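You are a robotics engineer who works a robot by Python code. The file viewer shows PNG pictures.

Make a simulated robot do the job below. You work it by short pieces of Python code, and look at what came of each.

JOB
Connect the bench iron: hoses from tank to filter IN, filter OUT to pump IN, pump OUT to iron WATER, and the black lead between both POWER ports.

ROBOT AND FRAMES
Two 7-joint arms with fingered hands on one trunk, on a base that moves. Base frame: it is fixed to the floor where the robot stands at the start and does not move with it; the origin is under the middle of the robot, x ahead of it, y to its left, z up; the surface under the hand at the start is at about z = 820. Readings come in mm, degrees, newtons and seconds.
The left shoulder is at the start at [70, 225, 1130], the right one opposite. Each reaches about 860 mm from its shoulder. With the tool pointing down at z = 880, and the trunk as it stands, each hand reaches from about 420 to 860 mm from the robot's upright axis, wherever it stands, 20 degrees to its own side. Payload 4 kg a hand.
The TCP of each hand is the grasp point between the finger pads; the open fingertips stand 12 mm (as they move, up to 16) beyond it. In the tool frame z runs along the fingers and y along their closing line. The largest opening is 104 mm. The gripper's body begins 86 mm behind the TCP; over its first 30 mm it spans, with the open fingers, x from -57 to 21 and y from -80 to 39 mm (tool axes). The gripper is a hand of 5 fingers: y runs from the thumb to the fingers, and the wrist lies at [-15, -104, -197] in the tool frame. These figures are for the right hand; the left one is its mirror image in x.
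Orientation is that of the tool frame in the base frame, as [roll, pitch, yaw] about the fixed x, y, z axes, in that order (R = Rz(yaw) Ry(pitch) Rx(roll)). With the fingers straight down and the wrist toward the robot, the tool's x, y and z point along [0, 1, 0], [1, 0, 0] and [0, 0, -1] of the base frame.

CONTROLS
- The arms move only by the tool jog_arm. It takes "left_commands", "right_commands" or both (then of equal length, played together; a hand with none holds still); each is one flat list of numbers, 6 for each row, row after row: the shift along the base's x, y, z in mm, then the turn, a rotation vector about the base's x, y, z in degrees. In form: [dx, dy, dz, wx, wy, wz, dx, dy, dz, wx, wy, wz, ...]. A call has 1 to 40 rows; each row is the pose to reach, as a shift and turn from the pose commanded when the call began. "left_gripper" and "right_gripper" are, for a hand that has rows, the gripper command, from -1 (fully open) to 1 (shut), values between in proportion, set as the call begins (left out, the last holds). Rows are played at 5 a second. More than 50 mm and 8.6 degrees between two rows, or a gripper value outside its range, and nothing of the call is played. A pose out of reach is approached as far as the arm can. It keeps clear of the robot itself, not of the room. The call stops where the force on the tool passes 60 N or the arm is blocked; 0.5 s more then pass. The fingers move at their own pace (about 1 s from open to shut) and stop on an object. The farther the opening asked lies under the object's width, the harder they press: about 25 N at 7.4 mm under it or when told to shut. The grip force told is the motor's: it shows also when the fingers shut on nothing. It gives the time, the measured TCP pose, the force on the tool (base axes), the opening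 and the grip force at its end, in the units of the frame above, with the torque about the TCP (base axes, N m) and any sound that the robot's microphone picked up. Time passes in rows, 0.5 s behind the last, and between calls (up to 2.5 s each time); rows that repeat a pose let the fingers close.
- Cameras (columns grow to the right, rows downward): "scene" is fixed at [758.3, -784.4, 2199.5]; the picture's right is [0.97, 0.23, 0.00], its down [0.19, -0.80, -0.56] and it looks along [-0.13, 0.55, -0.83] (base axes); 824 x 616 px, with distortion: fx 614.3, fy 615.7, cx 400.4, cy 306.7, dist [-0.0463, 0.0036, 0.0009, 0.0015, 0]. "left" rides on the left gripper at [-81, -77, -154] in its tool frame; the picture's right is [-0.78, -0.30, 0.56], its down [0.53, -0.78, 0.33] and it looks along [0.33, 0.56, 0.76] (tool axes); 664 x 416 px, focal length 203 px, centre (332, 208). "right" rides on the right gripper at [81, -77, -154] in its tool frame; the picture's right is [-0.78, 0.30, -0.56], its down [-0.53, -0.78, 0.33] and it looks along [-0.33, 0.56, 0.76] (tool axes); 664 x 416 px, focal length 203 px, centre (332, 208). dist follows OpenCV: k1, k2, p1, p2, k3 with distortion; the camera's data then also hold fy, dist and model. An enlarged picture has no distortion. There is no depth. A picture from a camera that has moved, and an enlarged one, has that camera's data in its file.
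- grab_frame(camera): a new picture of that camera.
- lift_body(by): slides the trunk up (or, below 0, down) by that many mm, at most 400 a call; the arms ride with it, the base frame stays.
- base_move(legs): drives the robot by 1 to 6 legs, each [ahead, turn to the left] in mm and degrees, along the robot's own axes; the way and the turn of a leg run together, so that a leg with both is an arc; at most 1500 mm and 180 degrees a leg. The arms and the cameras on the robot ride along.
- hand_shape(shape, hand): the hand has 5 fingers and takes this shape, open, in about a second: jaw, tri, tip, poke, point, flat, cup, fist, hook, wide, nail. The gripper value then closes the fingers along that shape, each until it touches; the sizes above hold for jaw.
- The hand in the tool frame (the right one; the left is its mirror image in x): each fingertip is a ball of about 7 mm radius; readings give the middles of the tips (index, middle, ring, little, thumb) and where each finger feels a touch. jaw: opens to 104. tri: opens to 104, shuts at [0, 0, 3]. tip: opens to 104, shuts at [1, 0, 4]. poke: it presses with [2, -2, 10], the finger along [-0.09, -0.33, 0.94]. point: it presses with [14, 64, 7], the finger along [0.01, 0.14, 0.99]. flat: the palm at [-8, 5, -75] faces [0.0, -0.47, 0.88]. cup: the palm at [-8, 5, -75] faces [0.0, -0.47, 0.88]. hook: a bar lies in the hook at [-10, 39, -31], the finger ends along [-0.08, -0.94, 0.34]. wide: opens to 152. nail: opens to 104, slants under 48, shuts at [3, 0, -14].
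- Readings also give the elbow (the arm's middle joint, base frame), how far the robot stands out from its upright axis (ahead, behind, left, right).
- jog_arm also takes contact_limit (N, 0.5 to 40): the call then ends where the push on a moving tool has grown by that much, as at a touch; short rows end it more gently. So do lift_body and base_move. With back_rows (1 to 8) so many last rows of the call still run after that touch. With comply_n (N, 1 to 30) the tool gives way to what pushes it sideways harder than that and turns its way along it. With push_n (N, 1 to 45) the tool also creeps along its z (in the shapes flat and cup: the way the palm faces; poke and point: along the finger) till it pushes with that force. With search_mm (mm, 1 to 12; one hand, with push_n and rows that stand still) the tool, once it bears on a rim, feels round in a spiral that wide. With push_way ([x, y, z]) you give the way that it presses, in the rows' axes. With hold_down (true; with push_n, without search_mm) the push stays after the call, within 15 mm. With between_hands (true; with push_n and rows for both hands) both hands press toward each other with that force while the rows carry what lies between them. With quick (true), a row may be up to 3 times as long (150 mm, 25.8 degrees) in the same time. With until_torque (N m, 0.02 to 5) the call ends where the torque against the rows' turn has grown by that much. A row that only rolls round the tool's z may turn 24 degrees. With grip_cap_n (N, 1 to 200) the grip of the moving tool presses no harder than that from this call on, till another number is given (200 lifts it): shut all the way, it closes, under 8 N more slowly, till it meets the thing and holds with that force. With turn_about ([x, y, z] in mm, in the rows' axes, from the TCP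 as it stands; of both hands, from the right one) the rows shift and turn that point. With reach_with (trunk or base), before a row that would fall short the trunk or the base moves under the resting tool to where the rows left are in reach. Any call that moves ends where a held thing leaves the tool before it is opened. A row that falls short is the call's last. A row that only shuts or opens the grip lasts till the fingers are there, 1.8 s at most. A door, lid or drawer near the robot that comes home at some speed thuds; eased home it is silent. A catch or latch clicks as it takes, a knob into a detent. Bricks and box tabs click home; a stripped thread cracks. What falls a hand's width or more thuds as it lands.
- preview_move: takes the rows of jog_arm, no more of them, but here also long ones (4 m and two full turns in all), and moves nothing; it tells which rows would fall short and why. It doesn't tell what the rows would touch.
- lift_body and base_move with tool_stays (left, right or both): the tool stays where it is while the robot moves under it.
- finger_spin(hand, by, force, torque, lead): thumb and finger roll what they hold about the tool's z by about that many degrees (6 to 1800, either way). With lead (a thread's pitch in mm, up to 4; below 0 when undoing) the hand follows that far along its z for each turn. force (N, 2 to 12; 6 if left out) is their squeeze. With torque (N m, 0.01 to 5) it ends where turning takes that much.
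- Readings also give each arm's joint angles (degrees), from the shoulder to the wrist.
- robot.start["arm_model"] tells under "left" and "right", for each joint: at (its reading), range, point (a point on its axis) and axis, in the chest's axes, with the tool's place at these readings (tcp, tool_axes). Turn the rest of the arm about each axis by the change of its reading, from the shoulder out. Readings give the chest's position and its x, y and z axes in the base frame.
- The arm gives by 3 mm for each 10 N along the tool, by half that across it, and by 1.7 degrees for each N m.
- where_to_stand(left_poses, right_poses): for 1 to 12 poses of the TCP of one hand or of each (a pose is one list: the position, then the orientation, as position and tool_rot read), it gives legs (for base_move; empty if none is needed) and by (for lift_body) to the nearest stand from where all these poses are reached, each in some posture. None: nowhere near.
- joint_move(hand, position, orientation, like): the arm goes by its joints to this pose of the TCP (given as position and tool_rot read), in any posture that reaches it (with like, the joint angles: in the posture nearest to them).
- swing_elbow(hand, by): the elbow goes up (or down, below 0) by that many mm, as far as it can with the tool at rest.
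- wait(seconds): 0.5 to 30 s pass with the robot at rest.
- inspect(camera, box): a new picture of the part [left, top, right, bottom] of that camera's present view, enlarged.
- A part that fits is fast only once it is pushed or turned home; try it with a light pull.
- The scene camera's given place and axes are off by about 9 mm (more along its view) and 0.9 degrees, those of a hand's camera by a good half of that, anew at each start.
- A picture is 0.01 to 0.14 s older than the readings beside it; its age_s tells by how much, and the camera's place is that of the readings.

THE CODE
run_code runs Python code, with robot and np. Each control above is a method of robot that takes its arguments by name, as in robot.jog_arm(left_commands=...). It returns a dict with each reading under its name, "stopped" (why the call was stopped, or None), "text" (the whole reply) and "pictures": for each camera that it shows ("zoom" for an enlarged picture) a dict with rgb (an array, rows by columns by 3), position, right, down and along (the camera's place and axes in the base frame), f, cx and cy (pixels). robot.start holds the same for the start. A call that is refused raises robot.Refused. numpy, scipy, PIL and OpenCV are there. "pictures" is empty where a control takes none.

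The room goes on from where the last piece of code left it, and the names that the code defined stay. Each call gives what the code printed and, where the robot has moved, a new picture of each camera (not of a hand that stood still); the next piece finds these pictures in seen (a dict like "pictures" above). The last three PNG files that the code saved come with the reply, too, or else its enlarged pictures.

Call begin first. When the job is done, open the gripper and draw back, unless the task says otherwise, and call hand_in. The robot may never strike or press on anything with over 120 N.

Request:
begin()

```text
The code runs in /workdir/runs/start0.
clock: 0.0
left_position: [452.3, 368.1, 1173.4]
left_tool_rot: [179.9, 0.0, 90.0]
left_contact_force: [0.4, 0.3, -0.2]
left_ft_torque: [0.02, -0.04, 0.03]
left_gripper_width: 103.7
left_finger_force: 0.1
left_shape: jaw
left_fingertips: [[-6.3, 58.1, 2.6], [10.6, 59.2, 4.2], [27.7, 60.1, -0.2], [42.9, 57.5, -19.0], [-0.3, -59.6, 2.1]]
left_joint angles: [79.1, 63.6, -24.7, 110.3, 77.6, -115.2, 32.4]
left_elbow: [222.5, 519.1, 1119.5]
right_position: [518.0, -23.2, 1111.2]
right_tool_rot: [180.0, 0.1, 90.1]
right_contact_force: [0.4, -0.2, 0.2]
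right_ft_torque: [0.0, 0.01, -0.01]
right_gripper_width: 103.8
right_finger_force: 0.0
right_shape: jaw
right_fingertips: [[5.9, 58.4, 2.2], [-10.4, 60.2, 3.3], [-27.7, 59.4, -0.1], [-43.0, 57.1, -19.3], [0.3, -59.4, 1.6]]
right_joint angles: [95.9, 19.1, -64.1, 103.0, -116.7, 109.1, -107.4]
right_elbow: [384.0, -314.0, 1170.0]
trunk travel left (down, up): [-625.0, 315.0]
robot x, y, heading: [0.5, 1.8, 0.0]
stands out: [594.0, 270.0, 596.0, 385.0]
chest position: [-0.3, 0.6, 1130.0]
chest axes: [[1.0, 0.0, -0.0002], [0.0, 1.0, -0.0001], [0.0002, 0.0001, 1.0]]
at 0 s; pictures: scene, right, left
```

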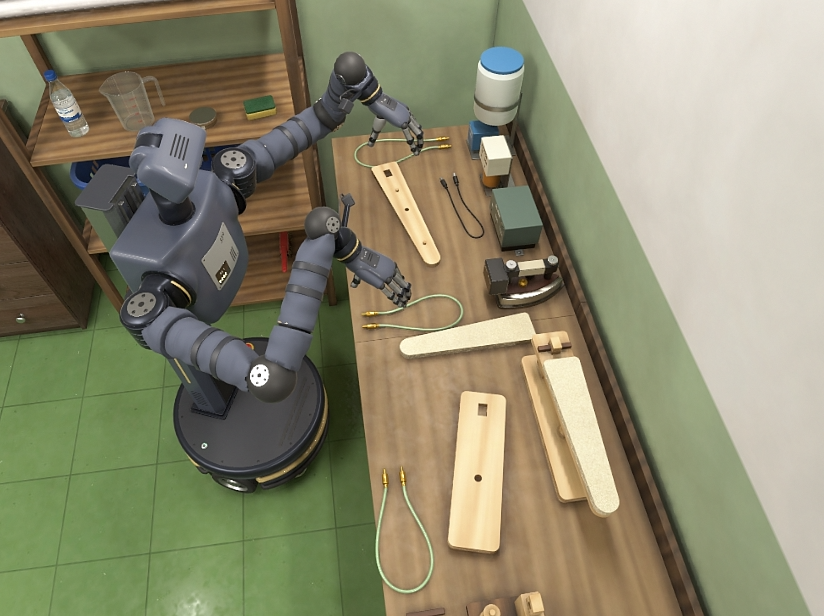

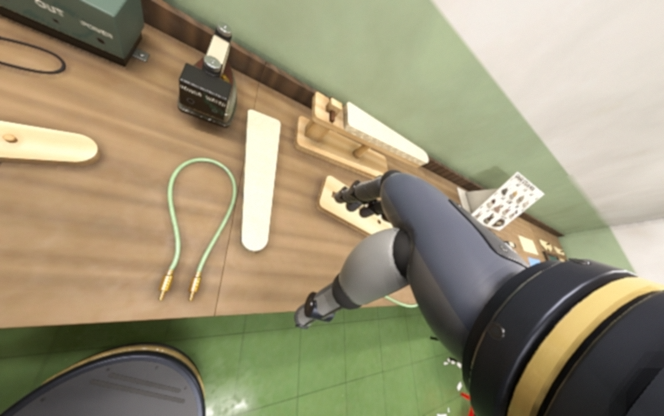

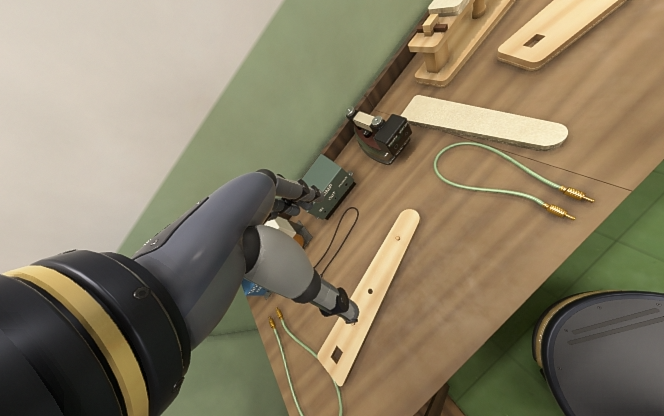

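```python
import numpy as np, cv2
from PIL import Image
print(robot.start.keys())
for k,v in robot.start['pictures'].items():
    print(k,{a:b for a,b in v.items() if a!='rgb'})
print(robot.start['arm_model'])
r=robot.inspect(camera='scene',box=[400,30,600,180])
r=robot.inspect(camera='scene',box=[420,170,600,320])
r=robot.inspect(camera='scene',box=[330,110,510,250])
print({a:b for a,b in r['pictures']['zoom'].items() if a!='rgb'}, r['pictures']['zoom']['rgb'].shape)
```

```text
dict_keys(['stopped', 'text', 'clock', 'left_position', 'left_tool_rot', 'left_contact_force', 'left_ft_torque', 'left_gripper_width', 'left_finger_force', 'left_shape', 'left_fingertips', 'left_joint angles', 'left_elbow', 'right_position', 'right_tool_rot', 'right_contact_force', 'right_ft_torque', 'right_gripper_width', 'right_finger_force', 'right_shape', 'right_fingertips', 'right_joint angles', 'right_elbow', 'trunk travel left (down, up)', 'robot x, y, heading', 'stands out', 'chest position', 'chest axes', 'pictures', 'arm_model'])
scene {'position': array([ 758.3, -784.4, 2199.5]), 'right': array([0.9723, 0.2338, 0.    ]), 'down': array([ 0.1934, -0.8046, -0.5615]), 'along': array([-0.1313,  0.5459, -0.8275]), 'f': 614.3, 'cx': 400.4, 'cy': 306.7, 'fy': 615.7, 'dist': array([-0.0463,  0.0036,  0.0009,  0.0015,  0.    ]), 'model': 'radial', 'age_s': 0.049}
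right {'position': array([ 441.7,   58.8, 1267.6]), 'right': array([ 0.2965, -0.7757,  0.5572]), 'down': array([-0.7766, -0.5353, -0.3322]), 'along': array([ 0.556 , -0.3342, -0.7611]), 'f': 202.6, 'cx': 332.0, 'cy': 208.0, 'age_s': 0.044}
left {'position': array([ 376. ,  285.9, 1327.2]), 'right': array([-0.2956, -0.7763, -0.5568]), 'down': array([-0.7768,  0.5345, -0.3328]), 'along': array([ 0.556 ,  0.3341, -0.761 ]), 'f': 202.6, 'cx': 332.0, 'cy': 208.0, 'age_s': 0.049}
{'left': {'at': [79.08, 63.58, -24.71, 110.33, 77.58, -115.17, 32.44], 'range': [[-66.0, 170.0], [-23.0, 147.0], [-147.0, 147.0], [2.0, 144.0], [-164.0, 164.0], [-115.0, 115.0], [-172.0, 172.0]], 'point': [[69.8, 154.8, 0.1], [69.8, 224.8, 0.1], [113.1, 313.5, -8.2], [224.8, 516.6, -11.2], [271.8, 484.0, 72.2], [346.5, 381.6, 240.7], [379.6, 381.6, 196.8]], 'axis': [[0.0, -1.0, -0.0001], [0.1892, -0.0001, 0.9819], [-0.437, -0.8955, 0.084], [0.7198, -0.4042, -0.5644], [-0.354, 0.4856, -0.7993], [-0.4283, -0.8439, -0.323], [-0.6019, -0.0002, 0.7985]], 'slides': [False, False, False, False, False, False, False], 'tcp': [450.9, 366.6, 43.5], 'tool_axes': [[0.0, 1.0, 0.0002], [1.0, 0.0, 0.0001], [0.0001, 0.0002, -1.0]]}, 'right': {'at': [95.94, 19.05, -64.09, 102.99, -116.71, 109.07, -107.4], 'range': [[-66.0, 170.0], [-23.0, 147.0], [-147.0, 147.0], [2.0, 144.0], [-164.0, 164.0], [-115.0, 115.0], [-172.0, 172.0]], 'point': [[69.8, -155.2, 0.1], [69.8, -225.2, 0.0], [162.9, -257.5, 9.7], [385.0, -315.9, 41.7], [407.3, -229.0, 88.5], [413.4, -38.9, 179.4], [446.5, -38.9, 135.4]], 'axis': [[0.0, -1.0, -0.0001], [0.1037, 0.0001, -0.9946], [0.9401, -0.3265, 0.0979], [-0.2351, -0.4131, 0.8798], [0.0291, 0.9018, 0.4312], [-0.7621, 0.2992, -0.5741], [0.6018, 0.0002, -0.7987]], 'slides': [False, False, False, False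, False, False, False], 'tcp': [517.9, -23.8, -17.9], 'tool_axes': [[0.0, 1.0, 0.0003], [1.0, 0.0, -0.0001], [-0.0001, 0.0003, -1.0]]}}
{'position': array([ 758.3, -784.4, 2199.5]), 'right': array([0.9723, 0.2338, 0.    ]), 'down': array([ 0.1934, -0.8046, -0.5615]), 'along': array([-0.1313,  0.5459, -0.8275]), 'f': 2673.4, 'cx': 326.5, 'cy': 859.5, 'age_s': 0.049} (613, 824, 3)
at 0 s; pictures: 002_zoom.png, 003_zoom.png, 004_zoom.png
```

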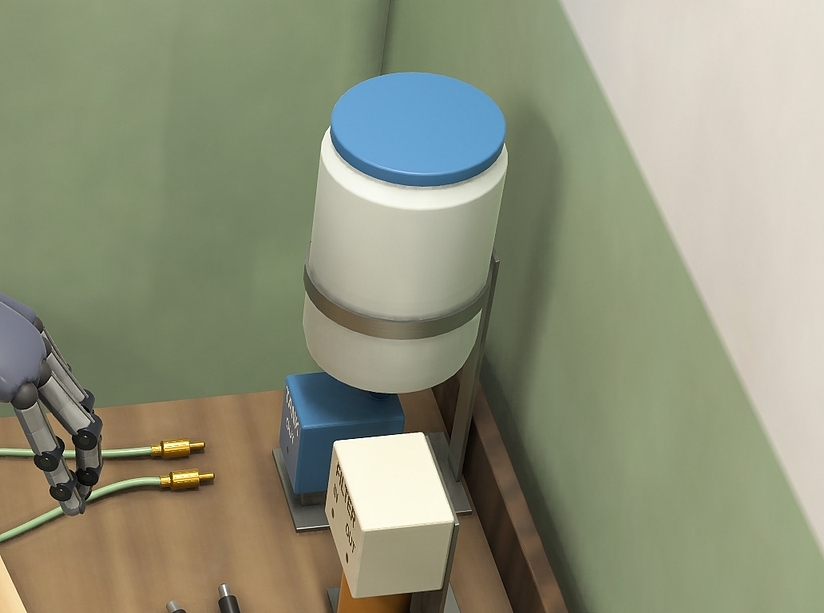

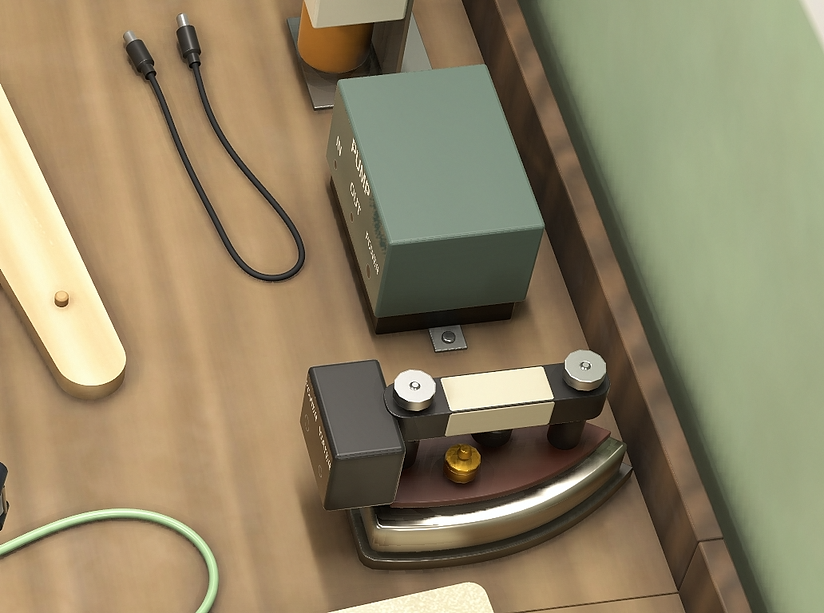

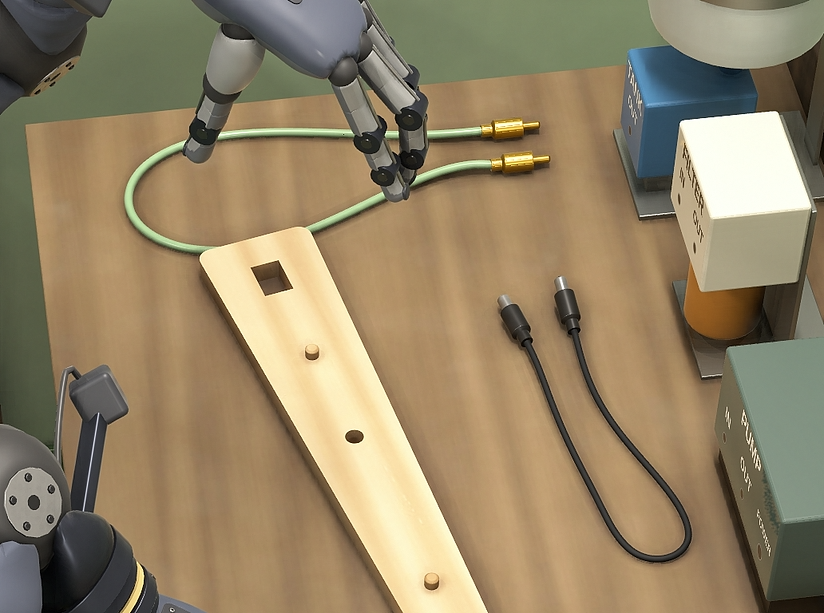

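```python
from scipy.spatial.transform import Rotation as Rot
np.set_printoptions(precision=1,suppress=True)
def ray(p,u,v):
    if 'dist' in p:
        K=np.array([[p['f'],0,p['cx']],[0,p.get('fy',p['f']),p['cy']],[0,0,1]])
        x,y=cv2.undistortPoints(np.array([[[u,v]]],float),K,np.array(p['dist']))[0,0]
    else:
        x=(u-p['cx'])/p['f'];y=(v-p['cy'])/p['f']
    d=np.array(p['along'])+x*np.array(p['right'])+y*np.array(p['down'])
    return np.array(p['position']),d/np.linalg.norm(d)
def onz(p,u,v,z=820):
    o,d=ray(p,u,v);return o+d*(z-o[2])/d[2]
def onx(p,u,v,x):
    o,d=ray(p,u,v);return o+d*(x-o[0])/d[0]
def proj(p,P):
    q=np.array(P,float)-p['position'];x=q@p['right']/(q@p['along']);y=q@p['down']/(q@p['along'])
    if 'dist' in p:
        k1,k2,p1,p2,k3=p['dist'];r2=x*x+y*y;s=1+k1*r2+k2*r2*r2
        x,y=x*s+2*p1*x*y+p2*(r2+2*x*x),y*s+p1*(r2+2*y*y)+2*p2*x*y
    return np.array([p['cx']+p['f']*x,p['cy']+p.get('fy',p['f'])*y])
def tri(*obs):
    A=np.zeros((3,3));b=np.zeros(3);L=[]
    for p,u,v in obs:
        o,d=ray(p,u,v);M=np.eye(3)-np.outer(d,d);A+=M;b+=M@o;L.append((o,M))
    X=np.linalg.solve(A,b);return X,[round(float(np.linalg.norm(M@(X-o))),1) for o,M in L]
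S0=robot.start['pictures']['scene']
for n,(u,v) in dict(h1a=(444,138),h1b=(446,146),h1loop=(356,155),la=(443,183),lb=(456,178),lloop=(478,238),h2a=(369,314),h2b=(370,326),h2loop=(462,310),h3a=(386,478),h3b=(403,477),h3loop=(405,592),tblcorner=(333,138),edge=(385,610),tankbase=(471,158),pumpbase=(502,251),wall=(580,315)).items():
    print(n,onz(S0,u,v,825))
z=robot.inspect(camera='left',box=[230,100,430,300])
z=robot.inspect(camera='right',box=[0,0,260,160])
z=robot.inspect(camera='scene',box=[350,280,480,370])
```

```text
h1a [522.7 816.7 825. ]
h1b [536.8 779.5 825. ]
h1loop [259.7 668.6 825. ]
la [560.6 608.9 825. ]
lb [596.2 640.3 825. ]
lloop [704.4 411.4 825. ]
h2a [463.8  79.7 825. ]
h2b [476.3  43.6 825. ]
h2loop [704.1 150.7 825. ]
h3a [ 618.2 -343.3  825. ]
h3b [ 655.4 -331.9  825. ]
h3loop [ 715.6 -568.1  825. ]
tblcorner [162.  730.7 825. ]
edge [ 683.7 -611.1  825. ]
tankbase [626.8 742.2 825. ]
pumpbase [779.8 379.3 825. ]
wall [1015.6  209.2  825. ]
at 0 s; pictures: 005_zoom.png, 006_zoom.png, 007_zoom.png
```

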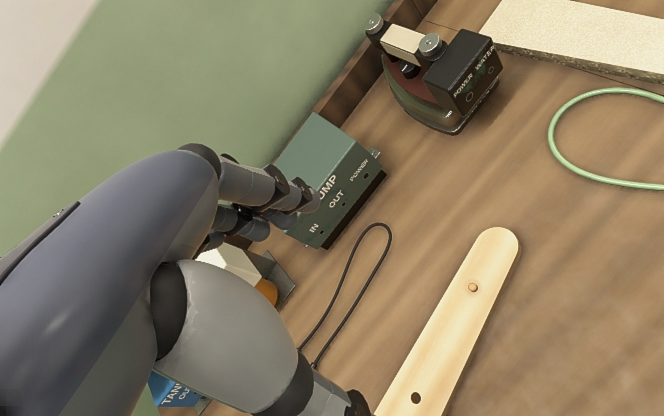

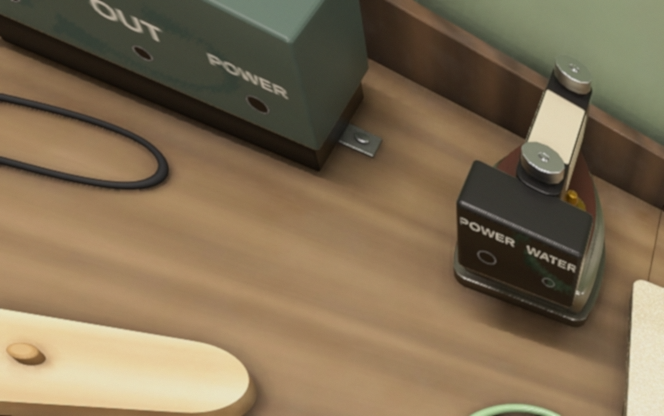

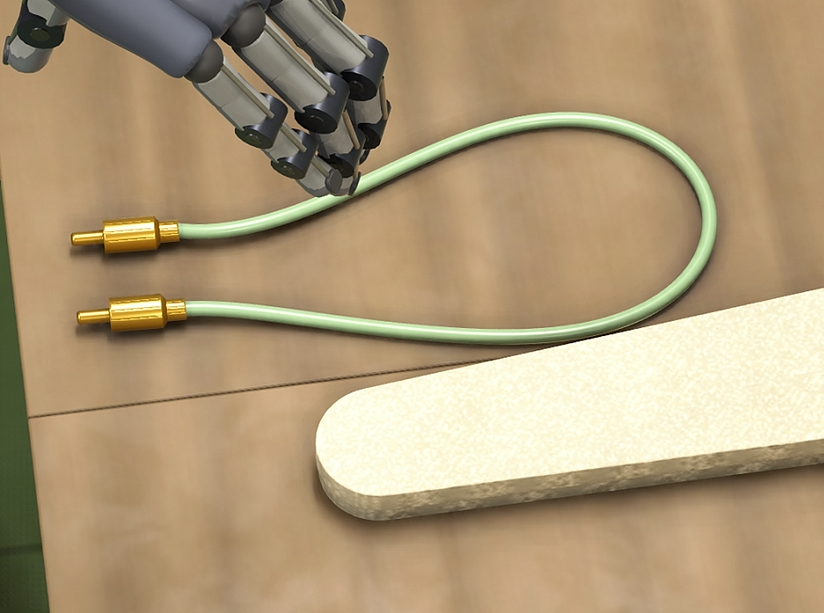

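```python
A=np.radians(21.2);U=np.array([np.cos(A),np.sin(A),0]);V=np.array([-np.sin(A),np.cos(A),0]);Z=np.array([0,0,1.])
T=np.stack([U,V,Z],1)
def tt(P): return T.T@np.array(P,float)
def tb(P): return T@np.array(P,float)
for n,(u,v,z) in dict(post=(331,305,0),post2=(113,308,0),cab=(85,327,0),tc=(333,138,820),tc2=(490,124,820),e1=(356,342,820),e2=(385,612,820),e3=(344,240,820)).items():
    print(n,tt(onz(S0,u,v,z)))
for sh in ['tri','nail','tip']:
    r=robot.hand_shape(shape=sh,hand='left');print(sh,r['left_fingertips'],r['left_gripper_width'])
r=robot.jog_arm(left_commands=[0]*6*6,left_gripper=0.7)
print(r['text'])
z=robot.inspect(camera='scene',box=[345,70,445,170])
z=robot.inspect(camera='left',box=[200,130,400,300])
```

```text
post [325.4 522.6   0. ]
post2 [-624.3  635.4    0. ]
cab [-733.6  551.2    0. ]
tc [415.3 628.6 820. ]
tc2 [952.5 628.1 820. ]
e1 [ 418.5 -172.6  820. ]
e2 [ 416.  -820.1  820. ]
e3 [415.9 178.1 820. ]
tri [[-7.7, 58.4, 3.5], [9.2, 58.8, 3.5], [24.9, -8.0, -50.1], [36.9, -9.0, -55.7], [-0.3, -59.6, 2.1]] 102.2
nail [[-0.1, 56.4, 2.3], [9.2, -3.9, -42.7], [25.0, -7.8, -55.0], [36.7, -7.7, -60.5], [-0.4, -60.2, 2.5]] 102.4
tip [[0.4, 58.1, 2.6], [9.3, -5.0, -47.0], [25.0, -7.8, -55.0], [36.7, -7.7, -60.5], [-0.4, -60.2, 2.5]] 104.3
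clock: 5.5
left_position: [452.2, 368.1, 1173.4]
left_tool_rot: [179.9, 0.0, 90.0]
left_contact_force: [-0.6, 0.0, 0.2]
left_mean force: [-0.02, 0.1, -0.02]
left_ft_torque: [-0.03, 0.0, 0.0]
left_gripper_width: 15.0
left_finger_force: 0.0
left_shape: tip
left_fingertips: [[-0.9, 14.3, 3.5], [9.3, -5.0, -47.0], [24.6, -7.0, -55.0], [37.2, -7.6, -62.5], [-0.3, -16.4, 2.9]]
left_joint angles: [79.1, 63.6, -24.7, 110.3, 77.6, -115.2, 32.4]
left_elbow: [222.5, 519.1, 1119.5]
right_position: [518.0, -23.2, 1111.2]
right_tool_rot: [180.0, 0.1, 90.1]
right_contact_force: [1.2, -0.6, -0.5]
right_mean force: [-0.1, 0.07, 0.02]
right_ft_torque: [0.02, -0.01, 0.01]
right_gripper_width: 103.8
right_finger_force: 0.0
right_shape: jaw
right_fingertips: [[5.9, 58.4, 2.2], [-10.4, 60.2, 3.3], [-27.7, 59.4, -0.1], [-43.0, 57.1, -19.3], [0.3, -59.4, 1.6]]
right_joint angles: [95.9, 19.1, -64.1, 103.0, -116.7, 109.1, -107.4]
right_elbow: [384.0, -314.0, 1170.0]
left joints allow a turn about the tool's z of: [100.0, -110.0]
trunk travel left (down, up): [-625.0, 315.0]
robot x, y, heading: [0.5, 1.8, 0.0]
stands out: [594.0, 270.0, 596.0, 385.0]
chest position: [-0.3, 0.6, 1130.0]
chest axes: [[1.0, 0.0, -0.0002], [0.0, 1.0, -0.0001], [0.0002, 0.0001, 1.0]]
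at 5 s; pictures: scene, left, 012_zoom.png, 013_zoom.png
```

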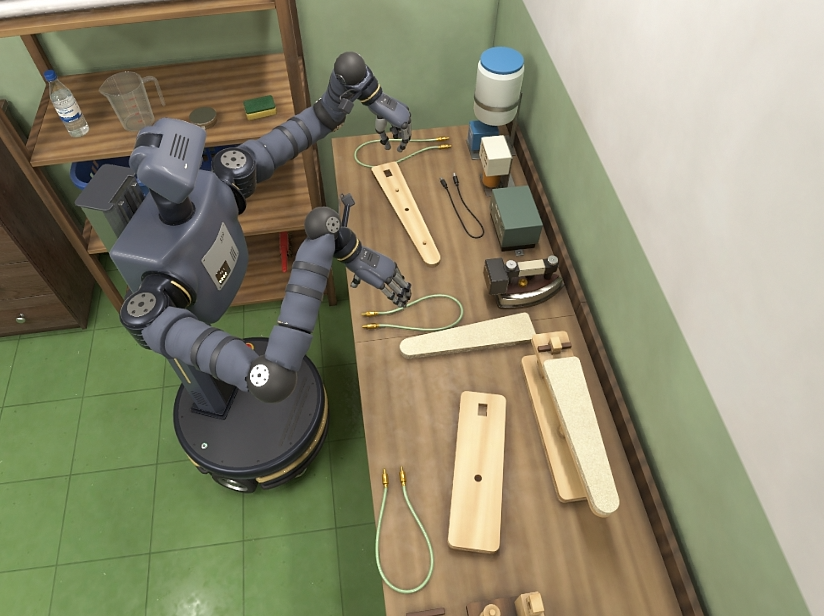

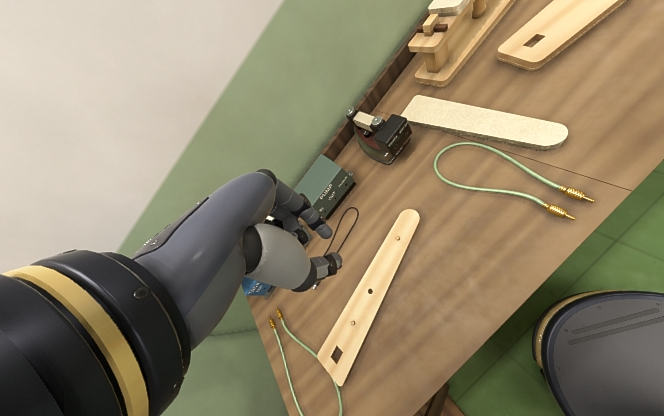

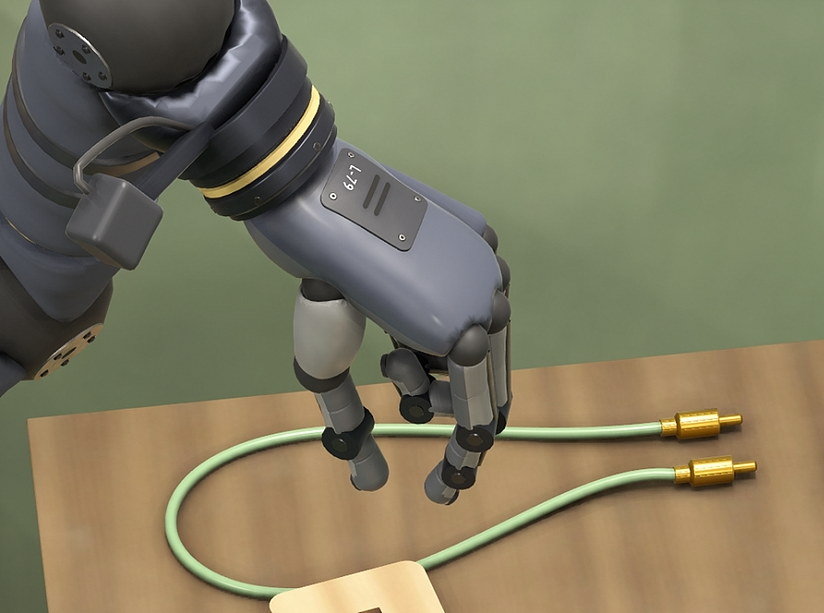

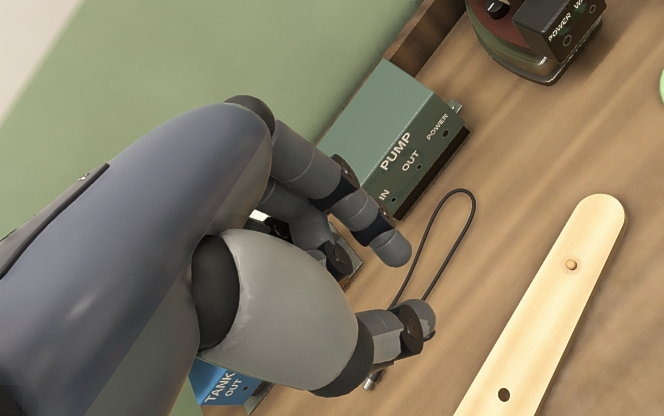

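```python
from scipy.spatial.transform import Slerp
last=r
def upd(r):
    global last
    if 'left_position' in r: last=r
    return r
def pose(h,r=None):
    r=r or last
    return np.array(r[h+'_position'],float),Rot.from_euler('xyz',r[h+'_tool_rot'],degrees=True).as_matrix()
def Rz(a): return Rot.from_euler('z',a,degrees=True).as_matrix()
def Rtool(h,tilt=40,yaw=0,roll=0):
    # plug direction = +u turned by yaw; tilt from vertical toward plug direction; roll about the plug axis
    t=np.radians(tilt);z=np.array([np.sin(t),0,-np.cos(t)]);x=np.array([np.cos(t),0,np.sin(t)])
    if h=='left': x=-x
    M=np.stack([x,np.cross(z,x),z],1)
    return T@Rz(yaw)@Rot.from_euler('x',roll,degrees=True).as_matrix()@M
def mkrows(h,way,step=35,ang=6.5,hold=1):
    p0,R0=pose(h);rows=[];pa,Ra=p0,R0
    for pb,Rb in way:
        pb=pa if pb is None else np.array(pb,float);Rb=Ra if Rb is None else Rb
        w=Rot.from_matrix(Rb@Ra.T).as_rotvec()
        n=int(max(1,np.ceil(np.linalg.norm(pb-pa)/step),np.ceil(np.degrees(np.linalg.norm(w))/ang)))
        for i in range(1,n+1):
            s=i/n;R=Rot.from_rotvec(w*s).as_matrix()@Ra
            rows.append(list(pa+(pb-pa)*s-p0)+list(np.degrees(Rot.from_matrix(R@R0.T).as_rotvec())))
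        pa,Ra=pb,Rb
    rows+= [rows[-1]]*hold
    return np.array(rows)
def st(h,r=None):
    r=r or last;p,R=pose(h,r)
    print(h,'tcp_t',tt(p),'elb_t',tt(r[h+'_elbow']),'F_t',tt(r.get(h+'_mean force',r[h+'_contact_force'])),'w',r[h+'_gripper_width'],'gf',r[h+'_finger_force'],'q',r[h+'_joint angles'],'stop',r['stopped'],'t',r['clock'])
def go(h,way,grip=None,step=35,ang=6.5,hold=1,quiet=False,**kw):
    rows=mkrows(h,way,step,ang,hold)
    assert len(rows)<=40,len(rows)
    k={h+'_commands':[float(x) for x in rows.ravel()]}
    if grip is not None:k[h+'_gripper']=grip
    r=upd(robot.jog_arm(**k,**kw))
    if not quiet: st(h)
    return r
def pv(h,way):
    rows=mkrows(h,way,hold=0)
    r=robot.preview_move(**{h+'_commands':[float(x) for x in rows.ravel()]});print(r['text']);return r
def gw(w): return float(np.clip(1-2*w/104,-1,1))
st('left');st('right')
q=pv('left',[(tb([680,300,1100]),Rtool('left',40))])
print(q.keys())
```

```text
left tcp_t [ 554.7  179.7 1173.4] elb_t [ 395.2  403.5 1119.5] F_t [ 0.   0.1 -0. ] w 15.0 gf 0.0 q [79.1, 63.6, -24.7, 110.3, 77.6, -115.2, 32.4] stop None t 5.5
right tcp_t [ 474.6 -209.  1111.2] elb_t [ 244.5 -431.6 1170. ] F_t [-0.1  0.1  0. ] w 103.8 gf 0.0 q [95.9, 19.1, -64.1, 103.0, -116.7, 109.1, -107.4] stop None t 5.5
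every row is in reach
left fingertips at the last pose, as now bent (base frame): [[522.0, 540.0, 1097.0], [491.0, 507.0, 1130.0], [476.0, 498.0, 1126.0], [464.0, 493.0, 1124.0], [532.0, 510.0, 1098.0]]
dict_keys(['stopped', 'text', 'every row is in reach', 'left fingertips at the last pose, as now bent (base frame)', 'pictures'])
at 5 s; pictures: scene
```

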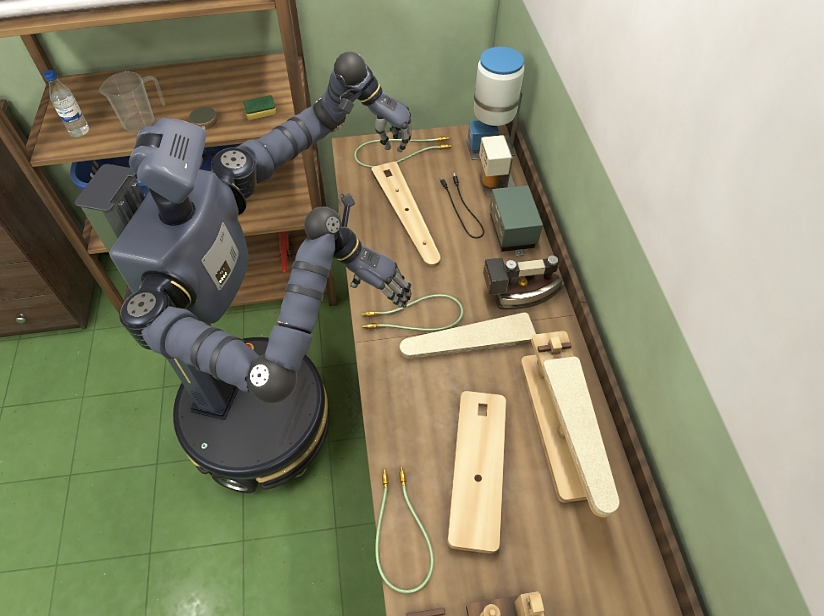

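```python
def gos(h,p,R,n=4,vmax=435,**kw):
    p0,R0=pose(h);w=Rot.from_matrix(R@R0.T).as_rotvec()
    for i in range(1,n+1):
        r=go(h,[(p0+(np.array(p)-p0)*i/n,Rot.from_rotvec(w*i/n).as_matrix()@R0)],**kw)
        if r['stopped'] or tt(r['left_elbow'])[1]>vmax: print('HALT');break
    return r
r=gos('left',tb([700,260,1050]),Rtool('left',40),5)
```

```text
left tcp_t [ 581.4  195.8 1147.5] elb_t [ 357.   439.5 1118.8] F_t [ 0.4  0.3 -0.4] w 15.0 gf 0.1 q [74.5, 74.0, -30.8, 116.9, 70.3, -102.8, 52.9] stop None t 6.6
HALT
at 7 s; pictures: scene, left
```

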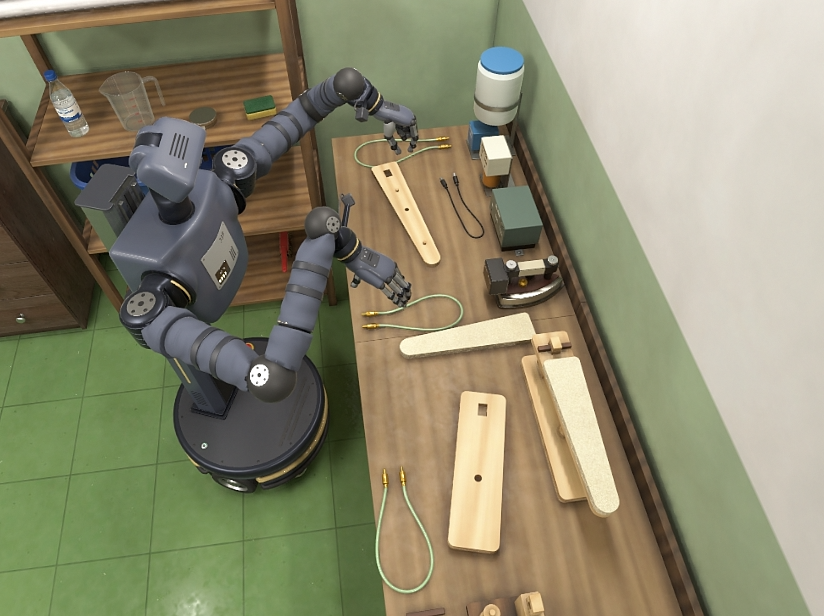

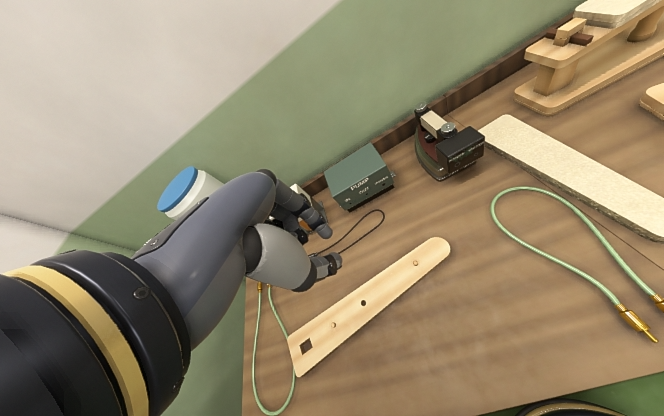

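```python
r=upd(robot.base_move(legs=[[0,-10],[80,0]]));print(r['robot x, y, heading'],r['stopped']);st('left')
r=upd(robot.swing_elbow(hand='left',by=-120));st('left')
```

```text
[76.7, -13.9, -10.3] None
left tcp_t [ 677.5   45.4 1145.3] elb_t [ 496.9  328.8 1121.2] F_t [-0.9 -0.8  0.2] w 15.0 gf 0.0 q [74.4, 73.8, -30.8, 116.9, 70.3, -102.8, 52.8] stop None t 8.8
left tcp_t [ 675.1   48.9 1146.7] elb_t [ 519.5  294.4 1084.6] F_t [ 0.2  0.8 -0.1] w 15.0 gf 0.1 q [64.1, 64.8, -14.4, 116.8, 63.3, -112.3, 48.6] stop None t 9.9
at 10 s; pictures: scene, right, left
```

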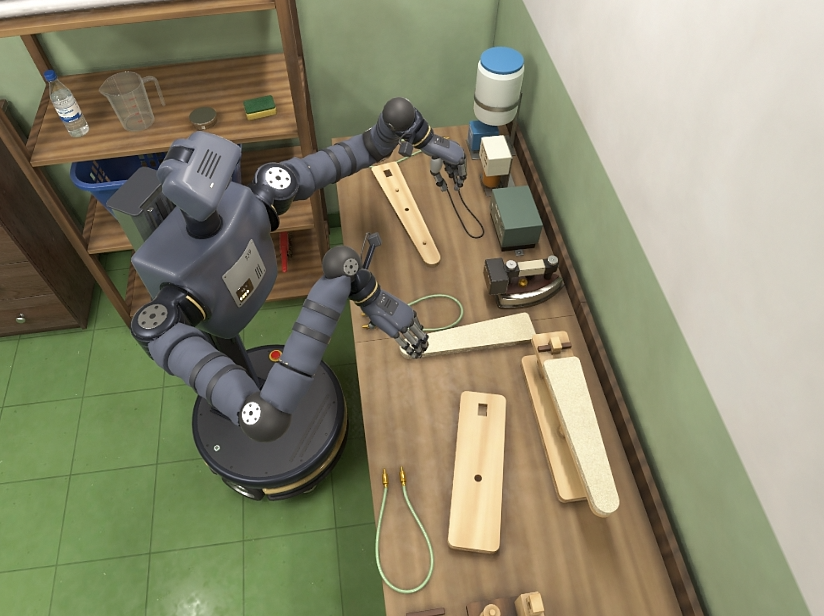

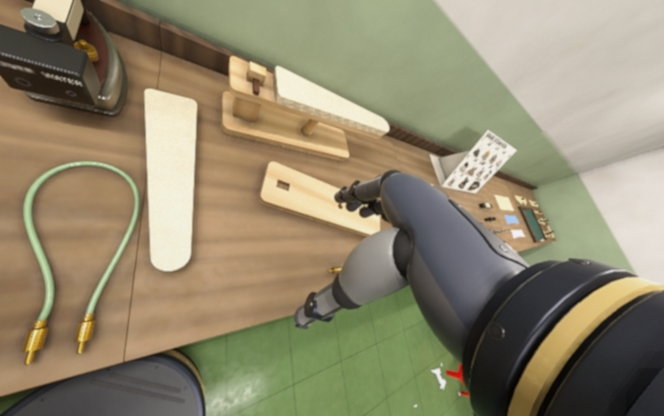

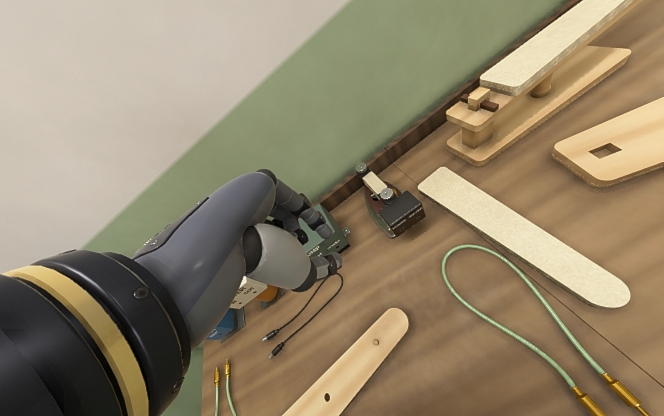

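```python
st('right')
r=gos('left',tb([730,300,1020]),Rtool('left',40),5,vmax=430)
```

```text
right tcp_t [ 498.4 -330.9 1112.5] elb_t [ 234.1 -514.2 1170.8] F_t [ 0.2 -0.7 -0.1] w 103.6 gf 0.0 q [95.8, 19.1, -64.2, 103.1, -116.8, 109.0, -107.3] stop None t 9.9
left tcp_t [ 686.3   95.9 1121.9] elb_t [ 441.3  378.4 1129.5] F_t [ 0.6 -0.3 -1.2] w 15.0 gf 0.0 q [51.6, 87.1, -16.9, 123.9, 65.2, -94.3, 71.7] stop None t 11.5
left tcp_t [ 695.6  150.2 1094.4] elb_t [ 370.8  412.1 1201. ] F_t [-0.3  1.3 -0.4] w 15.0 gf 0.0 q [48.2, 105.7, -30.3, 128.4, 61.0, -79.8, 98.0] stop None t 13.0
left tcp_t [ 708.4  199.4 1071.7] elb_t [ 354.3  414.1 1210.5] F_t [-0.2 -0.5 -0.1] w 15.0 gf 0.1 q [48.3, 109.1, -39.0, 128.7, 53.1, -81.6, 119.3] stop None t 14.4
left tcp_t [ 719.5  249.8 1045.1] elb_t [ 359.6  418.7 1208.4] F_t [ 0.2 -0.3  1.1] w 15.0 gf 0.2 q [47.3, 108.7, -45.3, 126.0, 48.0, -86.7, 138.6] stop None t 15.5
left tcp_t [ 731.   300.5 1020.5] elb_t [ 370.1  415.9 1195. ] F_t [0.1 0.6 0.4] w 15.0 gf 0.0 q [46.5, 106.0, -49.3, 119.4, 47.1, -92.1, 154.2] stop None t 16.8
at 17 s; pictures: scene, left
```

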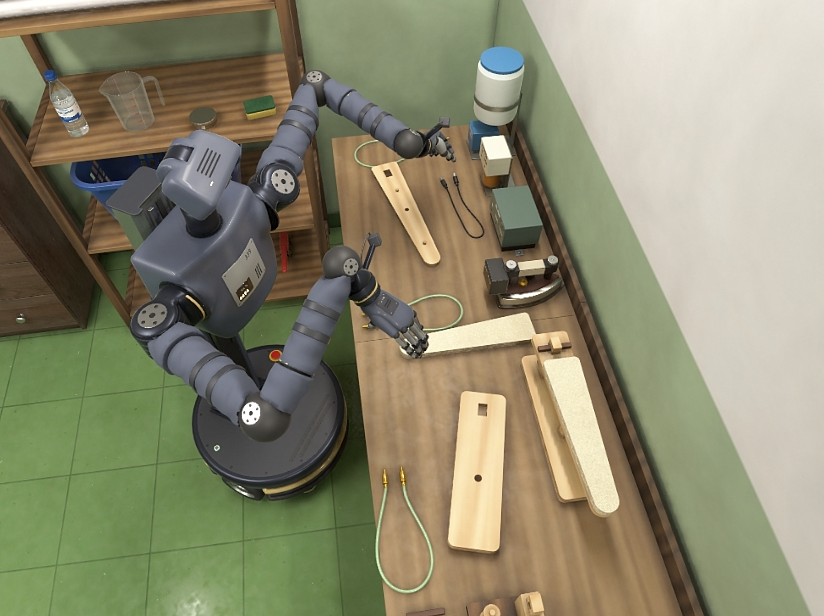

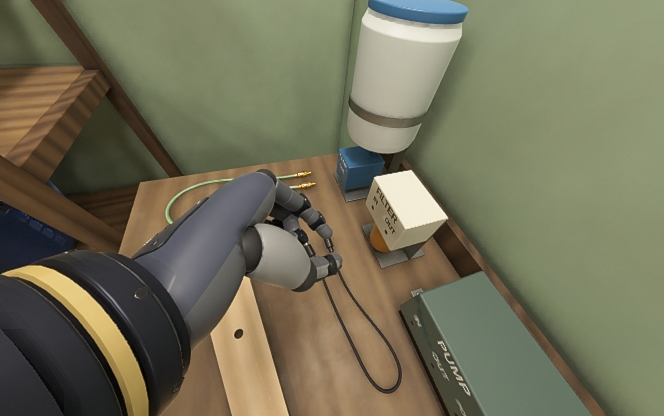

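```python
shots={}
def zoom(name,cam,box):
    r=robot.inspect(camera=cam,box=[int(round(b)) for b in box]);p=dict(r['pictures']['zoom'])
    p['cam']=cam
    if cam!='scene': p['tp'],p['tR']=pose(cam)
    shots[name]=p;return p
def full(name,cam):
    r=robot.grab_frame(camera=cam);p=dict(r['pictures'][cam]);p['cam']=cam
    if cam!='scene': p['tp'],p['tR']=pose(cam)
    shots[name]=p;return p
def zoomat(name,cam,P,k=6):
    p=full(name+'_f',cam);u,v=proj(p,P);H,W=p['rgb'].shape[:2];w=W/k/2;h=H/k/2
    u=np.clip(u,w,W-w);v=np.clip(v,h,H-h)
    return zoom(name,cam,[u-w,v-h,u+w,v+h])
def save(name,img): Image.fromarray(img).save(name+'.png')
r=gos('left',tb([740,380,930]),Rtool('left',65),2,vmax=445)
```

```text
left tcp_t [734.2 338.6 975.7] elb_t [ 344.8  421.6 1193.4] F_t [ 0.8 -0.1 -0.2] w 15.0 gf 0.0 q [53.3, 110.2, -72.4, 121.5, 28.1, -78.4, 172.5] stop None t 18.0
left tcp_t [740.  381.6 929.4] elb_t [ 297.   437.2 1078.3] F_t [ 0.8 -0.2 -0.3] w 15.0 gf 0.1 q [109.5, 116.6, -127.0, 115.7, 0.2, -71.6, 172.5] stop None t 19.4
at 19 s; pictures: scene, left
```

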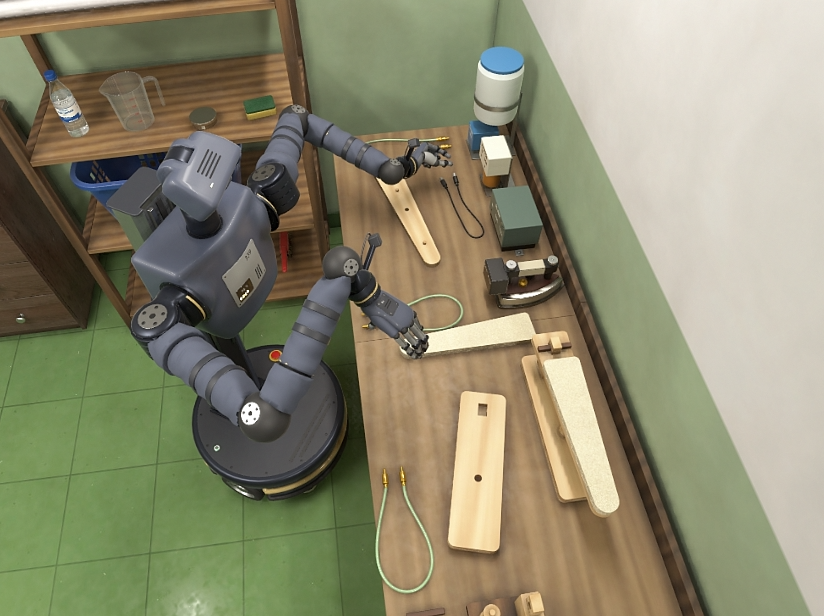

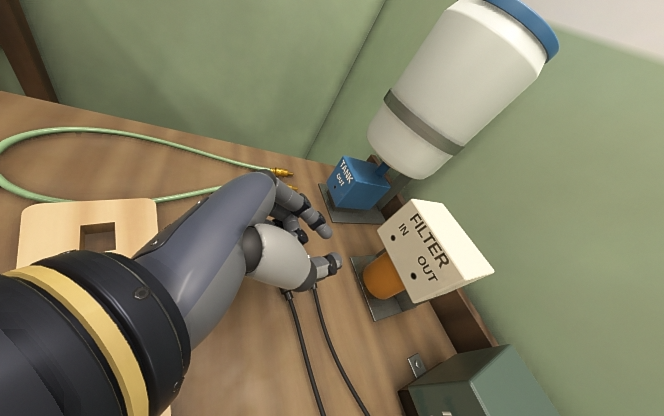

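```python
full('a_f','left')
zoom('a_tank','left',[290,150,400,219]);zoom('a_filt','left',[355,220,465,289]);zoom('a_plug','left',[230,145,340,214])
AM=robot.start['arm_model']
def fk(h,q,r=None):
    r=r or last;m=AM[h];R=np.eye(3);t=np.zeros(3);pts=[]
    for i in range(7):
        a=np.array(m['axis'][i]);a=a/np.linalg.norm(a);p=np.array(m['point'][i]);pts.append(R@p+t)
        Ri=Rot.from_rotvec(a*np.radians(q[i]-m['at'][i])).as_matrix()
        t=t+R@(p-Ri@p);R=R@Ri
    C=np.array(r['chest axes']).T;c=np.array(r['chest position'])
    return C@(R@np.array(m['tcp'])+t)+c, C@R@np.array(m['tool_axes']).T, [C@p+c for p in pts]
from scipy.optimize import least_squares
def iks(h,p,R,n=40,r=None,seed=0):
    rg=np.array(AM[h]['range']);rs=np.random.RandomState(seed);out=[]
    mid=rg.mean(1);half=(rg[:,1]-rg[:,0])/2
    for k in range(n):
        q0=mid+half*rs.uniform(-.8,.8,7)
        def f(q):
            a,B,_=fk(h,q,r);return np.r_[a-p,300*Rot.from_matrix(B@R.T).as_rotvec(),3*((q-mid)/half)**3]
        s=least_squares(f,q0,bounds=(rg[:,0],rg[:,1]),max_nfev=60)
        if np.linalg.norm(s.fun[:6])<2 and not any(np.abs(s.x-o).max()<15 for o in out): out.append(s.x)
    return out
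a,B,pts=fk('left',last['left_joint angles']);print(a,pose('left')[0],tt(pts[1]),tt(pts[3]))
for P in ([830,500,870],[830,350,930],[830,100,870]):
    print(P)
    for q in iks('left',tb(P),Rtool('left',40),16): print('  ',q,tt(fk('left',q)[2][3]))
```

```text
[551.6 623.2 928.7] [551.9 623.4 929.4] [ 244.9  113.3 1131.7] [ 298.3  434.8 1076. ]
[830, 500, 870]
   [ 40.5  29.6  71.   71.8 -29.9 -57.1  52.6] [496.5 170.  924.9]
   [ 51.   95.7 -80.   71.8  42.  -46.9 146.3] [ 410.2  399.4 1142.7]
   [ 24.5  36.1  58.   71.8 -17.1 -63.5  69.3] [452.3 230.4 902.4]
   [ -57.   130.3  -42.1   71.8   37.6  -10.8 -138.4] [ 532.9  242.5 1230.1]
   [ -34.6   74.    32.    71.8 -151.1   57.7  -52.7] [ 384.4  403.2 1055.5]
   [ 76.   27.4 101.2  71.8 -50.9 -34.8  17.4] [ 567.5  114.9 1059.2]
   [  -9.4  102.2  -35.5   71.8 -131.6   38.9  -22.1] [ 436.   377.4 1186.8]
   [  50.5   27.3   79.5   71.8  143.    51.7 -137.3] [522.1 141.9 953.8]
   [  5.7  47.5  44.1  71.8  -0.3 -66.4  90.2] [406.7 310.7 921.6]
[830, 350, 930]
   [ 49.2  10.4  61.3  93.  -45.6 -67.7  55.5] [498.  49. 929.]
   [ 49.6  92.4 -61.8  93.   37.2 -76.2 149.2] [ 424.8  390.6 1136.5]
   [ 33.7  21.4  46.7  93.  -32.2 -80.1  71.4] [467.2 134.3 887.9]
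   [ -36.5  137.9  -29.8   93.    63.4  -35.2 -172. ] [ 496.9  227.6 1312.7]
   [ -26.6   83.6   22.    92.9 -148.4   80.6  -37.4] [ 419.1  392.1 1097.3]
   [103.7   7.9 113.7  93.  -62.9 -17.    6.2] [ 548.5    2.3 1201. ]
   [  53.     8.5   65.    93.   131.8   64.4 -127.8] [504.7  33.1 943.7]
[830, 100, 870]
   [ 32.8   1.6  21.7  91.  -52.7 -86.4  98.7] [419.6  26.4 864.8]
   [  38.8   48.6  -35.2   91.     5.  -107.9  144.8] [502.  237.3 964.9]
   [ 34.8  -2.6  26.7  91.  123.   82.4 -84.2] [414.9   2.4 870.7]
   [ -64.   137.9   23.8   91.  -115.4   74.3    9.9] [ 555.9  176.  1224.8]
   [104.6 -16.4 133.6  91.  -13.9  14.  -27.8] [ 471.6 -117.7 1198.9]
at 19 s; pictures: 032_zoom.png, 033_zoom.png, 034_zoom.png
```

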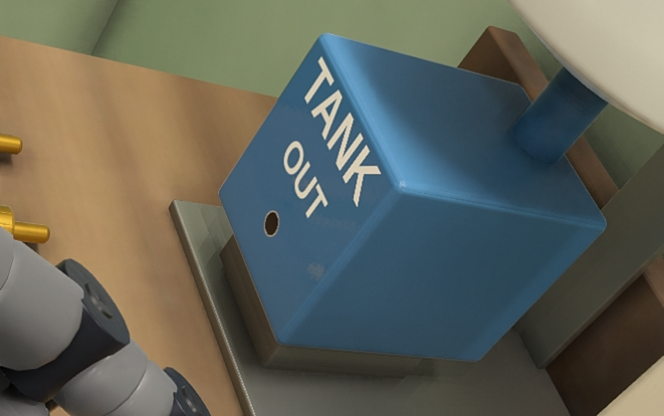

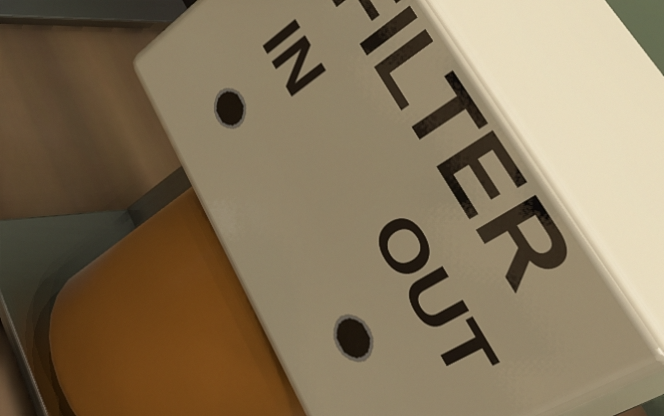

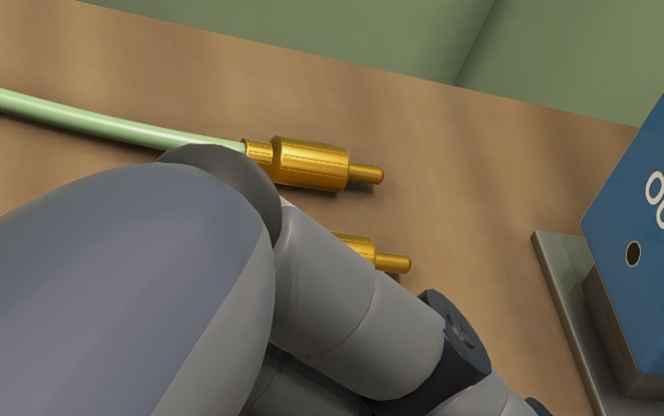

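```python
r=gos('left',tb([730,380,1020]),Rtool('left',40),2,vmax=445)
r=upd(robot.swing_elbow(hand='left',by=-150));st('left')
r=upd(robot.lift_body(by=60,tool_stays='left'));st('left');print(r['chest position'])
```

```text
left tcp_t [733.5 381.4 977.1] elb_t [ 302.9  438.9 1089. ] F_t [-0.3 -0.7  0.4] w 15.0 gf 0.0 q [107.1, 115.8, -109.3, 117.8, 21.6, -79.9, 149.3] stop None t 20.5
left tcp_t [ 731.5  379.2 1017.6] elb_t [ 332.5  427.4 1100.5] F_t [-0.2  0.7 -0.3] w 15.0 gf 0.0 q [107.4, 110.4, -97.0, 113.6, 36.1, -92.3, 132.3] stop None t 21.5
left tcp_t [ 731.5  379.3 1017.6] elb_t [373.2 361.4 958.1] F_t [-1.3 -0.3 -0.7] w 15.0 gf 0.1 q [169.1, 124.5, -130.7, 113.6, 12.1, -105.6, 102.7] stop None t 23.4
left tcp_t [ 730.4  378.2 1017. ] elb_t [347.3 354.4 984.2] F_t [-0.2  0.9 -1. ] w 15.0 gf 0.2 q [165.8, 131.6, -133.4, 113.6, 7.4, -98.3, 105.2] stop None t 25.1
[77.5, -13.0, 1191.7]
at 25 s; pictures: scene, right, left
```

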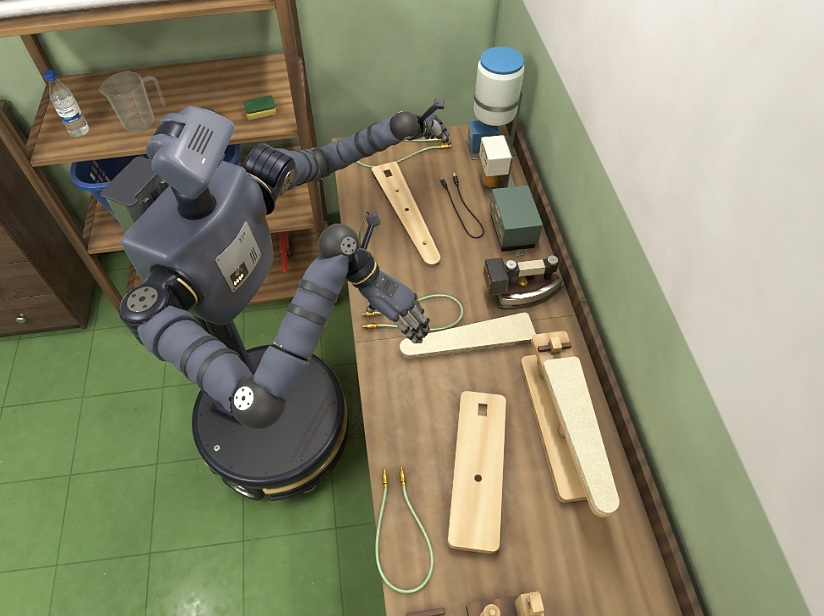

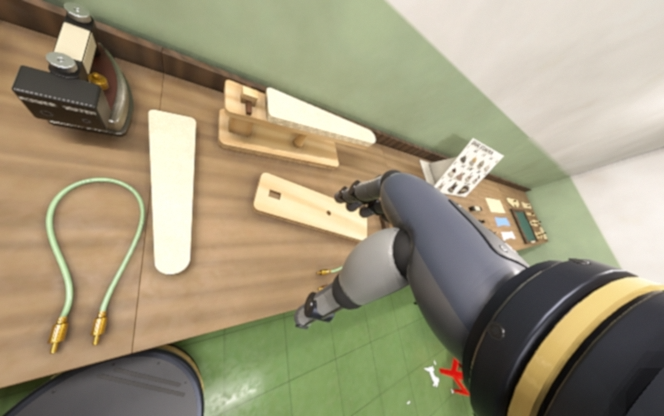

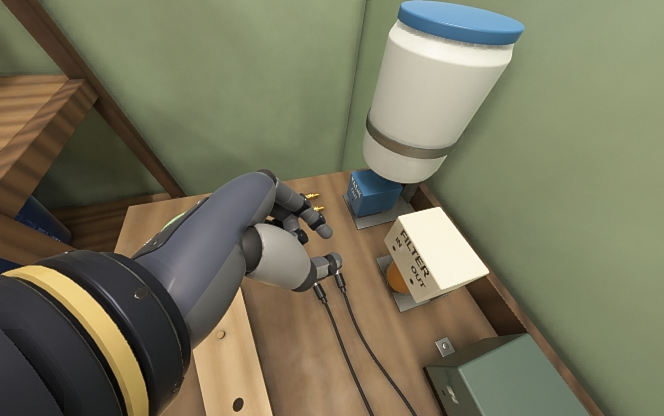

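```python
full('b_f','left')
zoom('b_tank','left',[295,160,405,229]);zoom('b_filt','left',[360,230,470,299]);zoom('b_lead','left',[275,255,385,324])
r=go('left',[(tb([680,250,1080]),None)])
q0=np.array(r['left_joint angles']);q1=q0.copy();q1[0]-=180;q1[1]=180-q1[1];q1[2]+=180
print(q1)
for s in np.linspace(0,1,9):
    a,B,pts=fk('left',q0+(q1-q0)*s);print(tt(a),tt(pts[3]),tt(pts[5]))
```

```text
left tcp_t [ 681.1  253.7 1080.8] elb_t [ 387.3  409.6 1160.6] F_t [ 0.3 -0.4  0.4] w 15.0 gf 0.1 q [127.7, 101.2, -117.4, 131.3, 37.4, -115.2, 148.9] stop None t 26.8
[ -52.3   78.8   62.6  131.3   37.4 -115.2  148.9]
[ 681.4  253.9 1081.9] [ 388.5  411.2 1158.5] [ 542.6  149.3 1222.7]
[ 687.   255.1 1108.3] [ 393.3  410.9 1185.3] [ 541.7  142.8 1236. ]
[ 694.7  238.7 1125. ] [ 406.3  404.  1202. ] [ 541.5  127.5 1244. ]
[ 701.2  214.7 1128.6] [ 421.8  394.7 1205.9] [ 541.4  110.8 1245.6]
[ 704.   193.8 1120.9] [ 433.6  387.1 1197.9] [ 541.6   99.2 1242.1]
[ 703.   184.7 1106.7] [ 436.9  384.5 1182.3] [ 542.5   97.2 1235.5]
[ 698.6  192.2 1091.4] [ 429.5  388.4 1165.9] [ 543.8  106.3 1228.1]
[ 691.3  216.7 1081.1] [ 412.2  398.2 1155.9] [ 544.4  125.1 1222.6]
[ 681.4  253.8 1081.8] [ 388.5  411.2 1158.4] [ 542.6  149.3 1222.6]
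at 27 s; pictures: scene, left, 041_zoom.png, 042_zoom.png, 043_zoom.png
```

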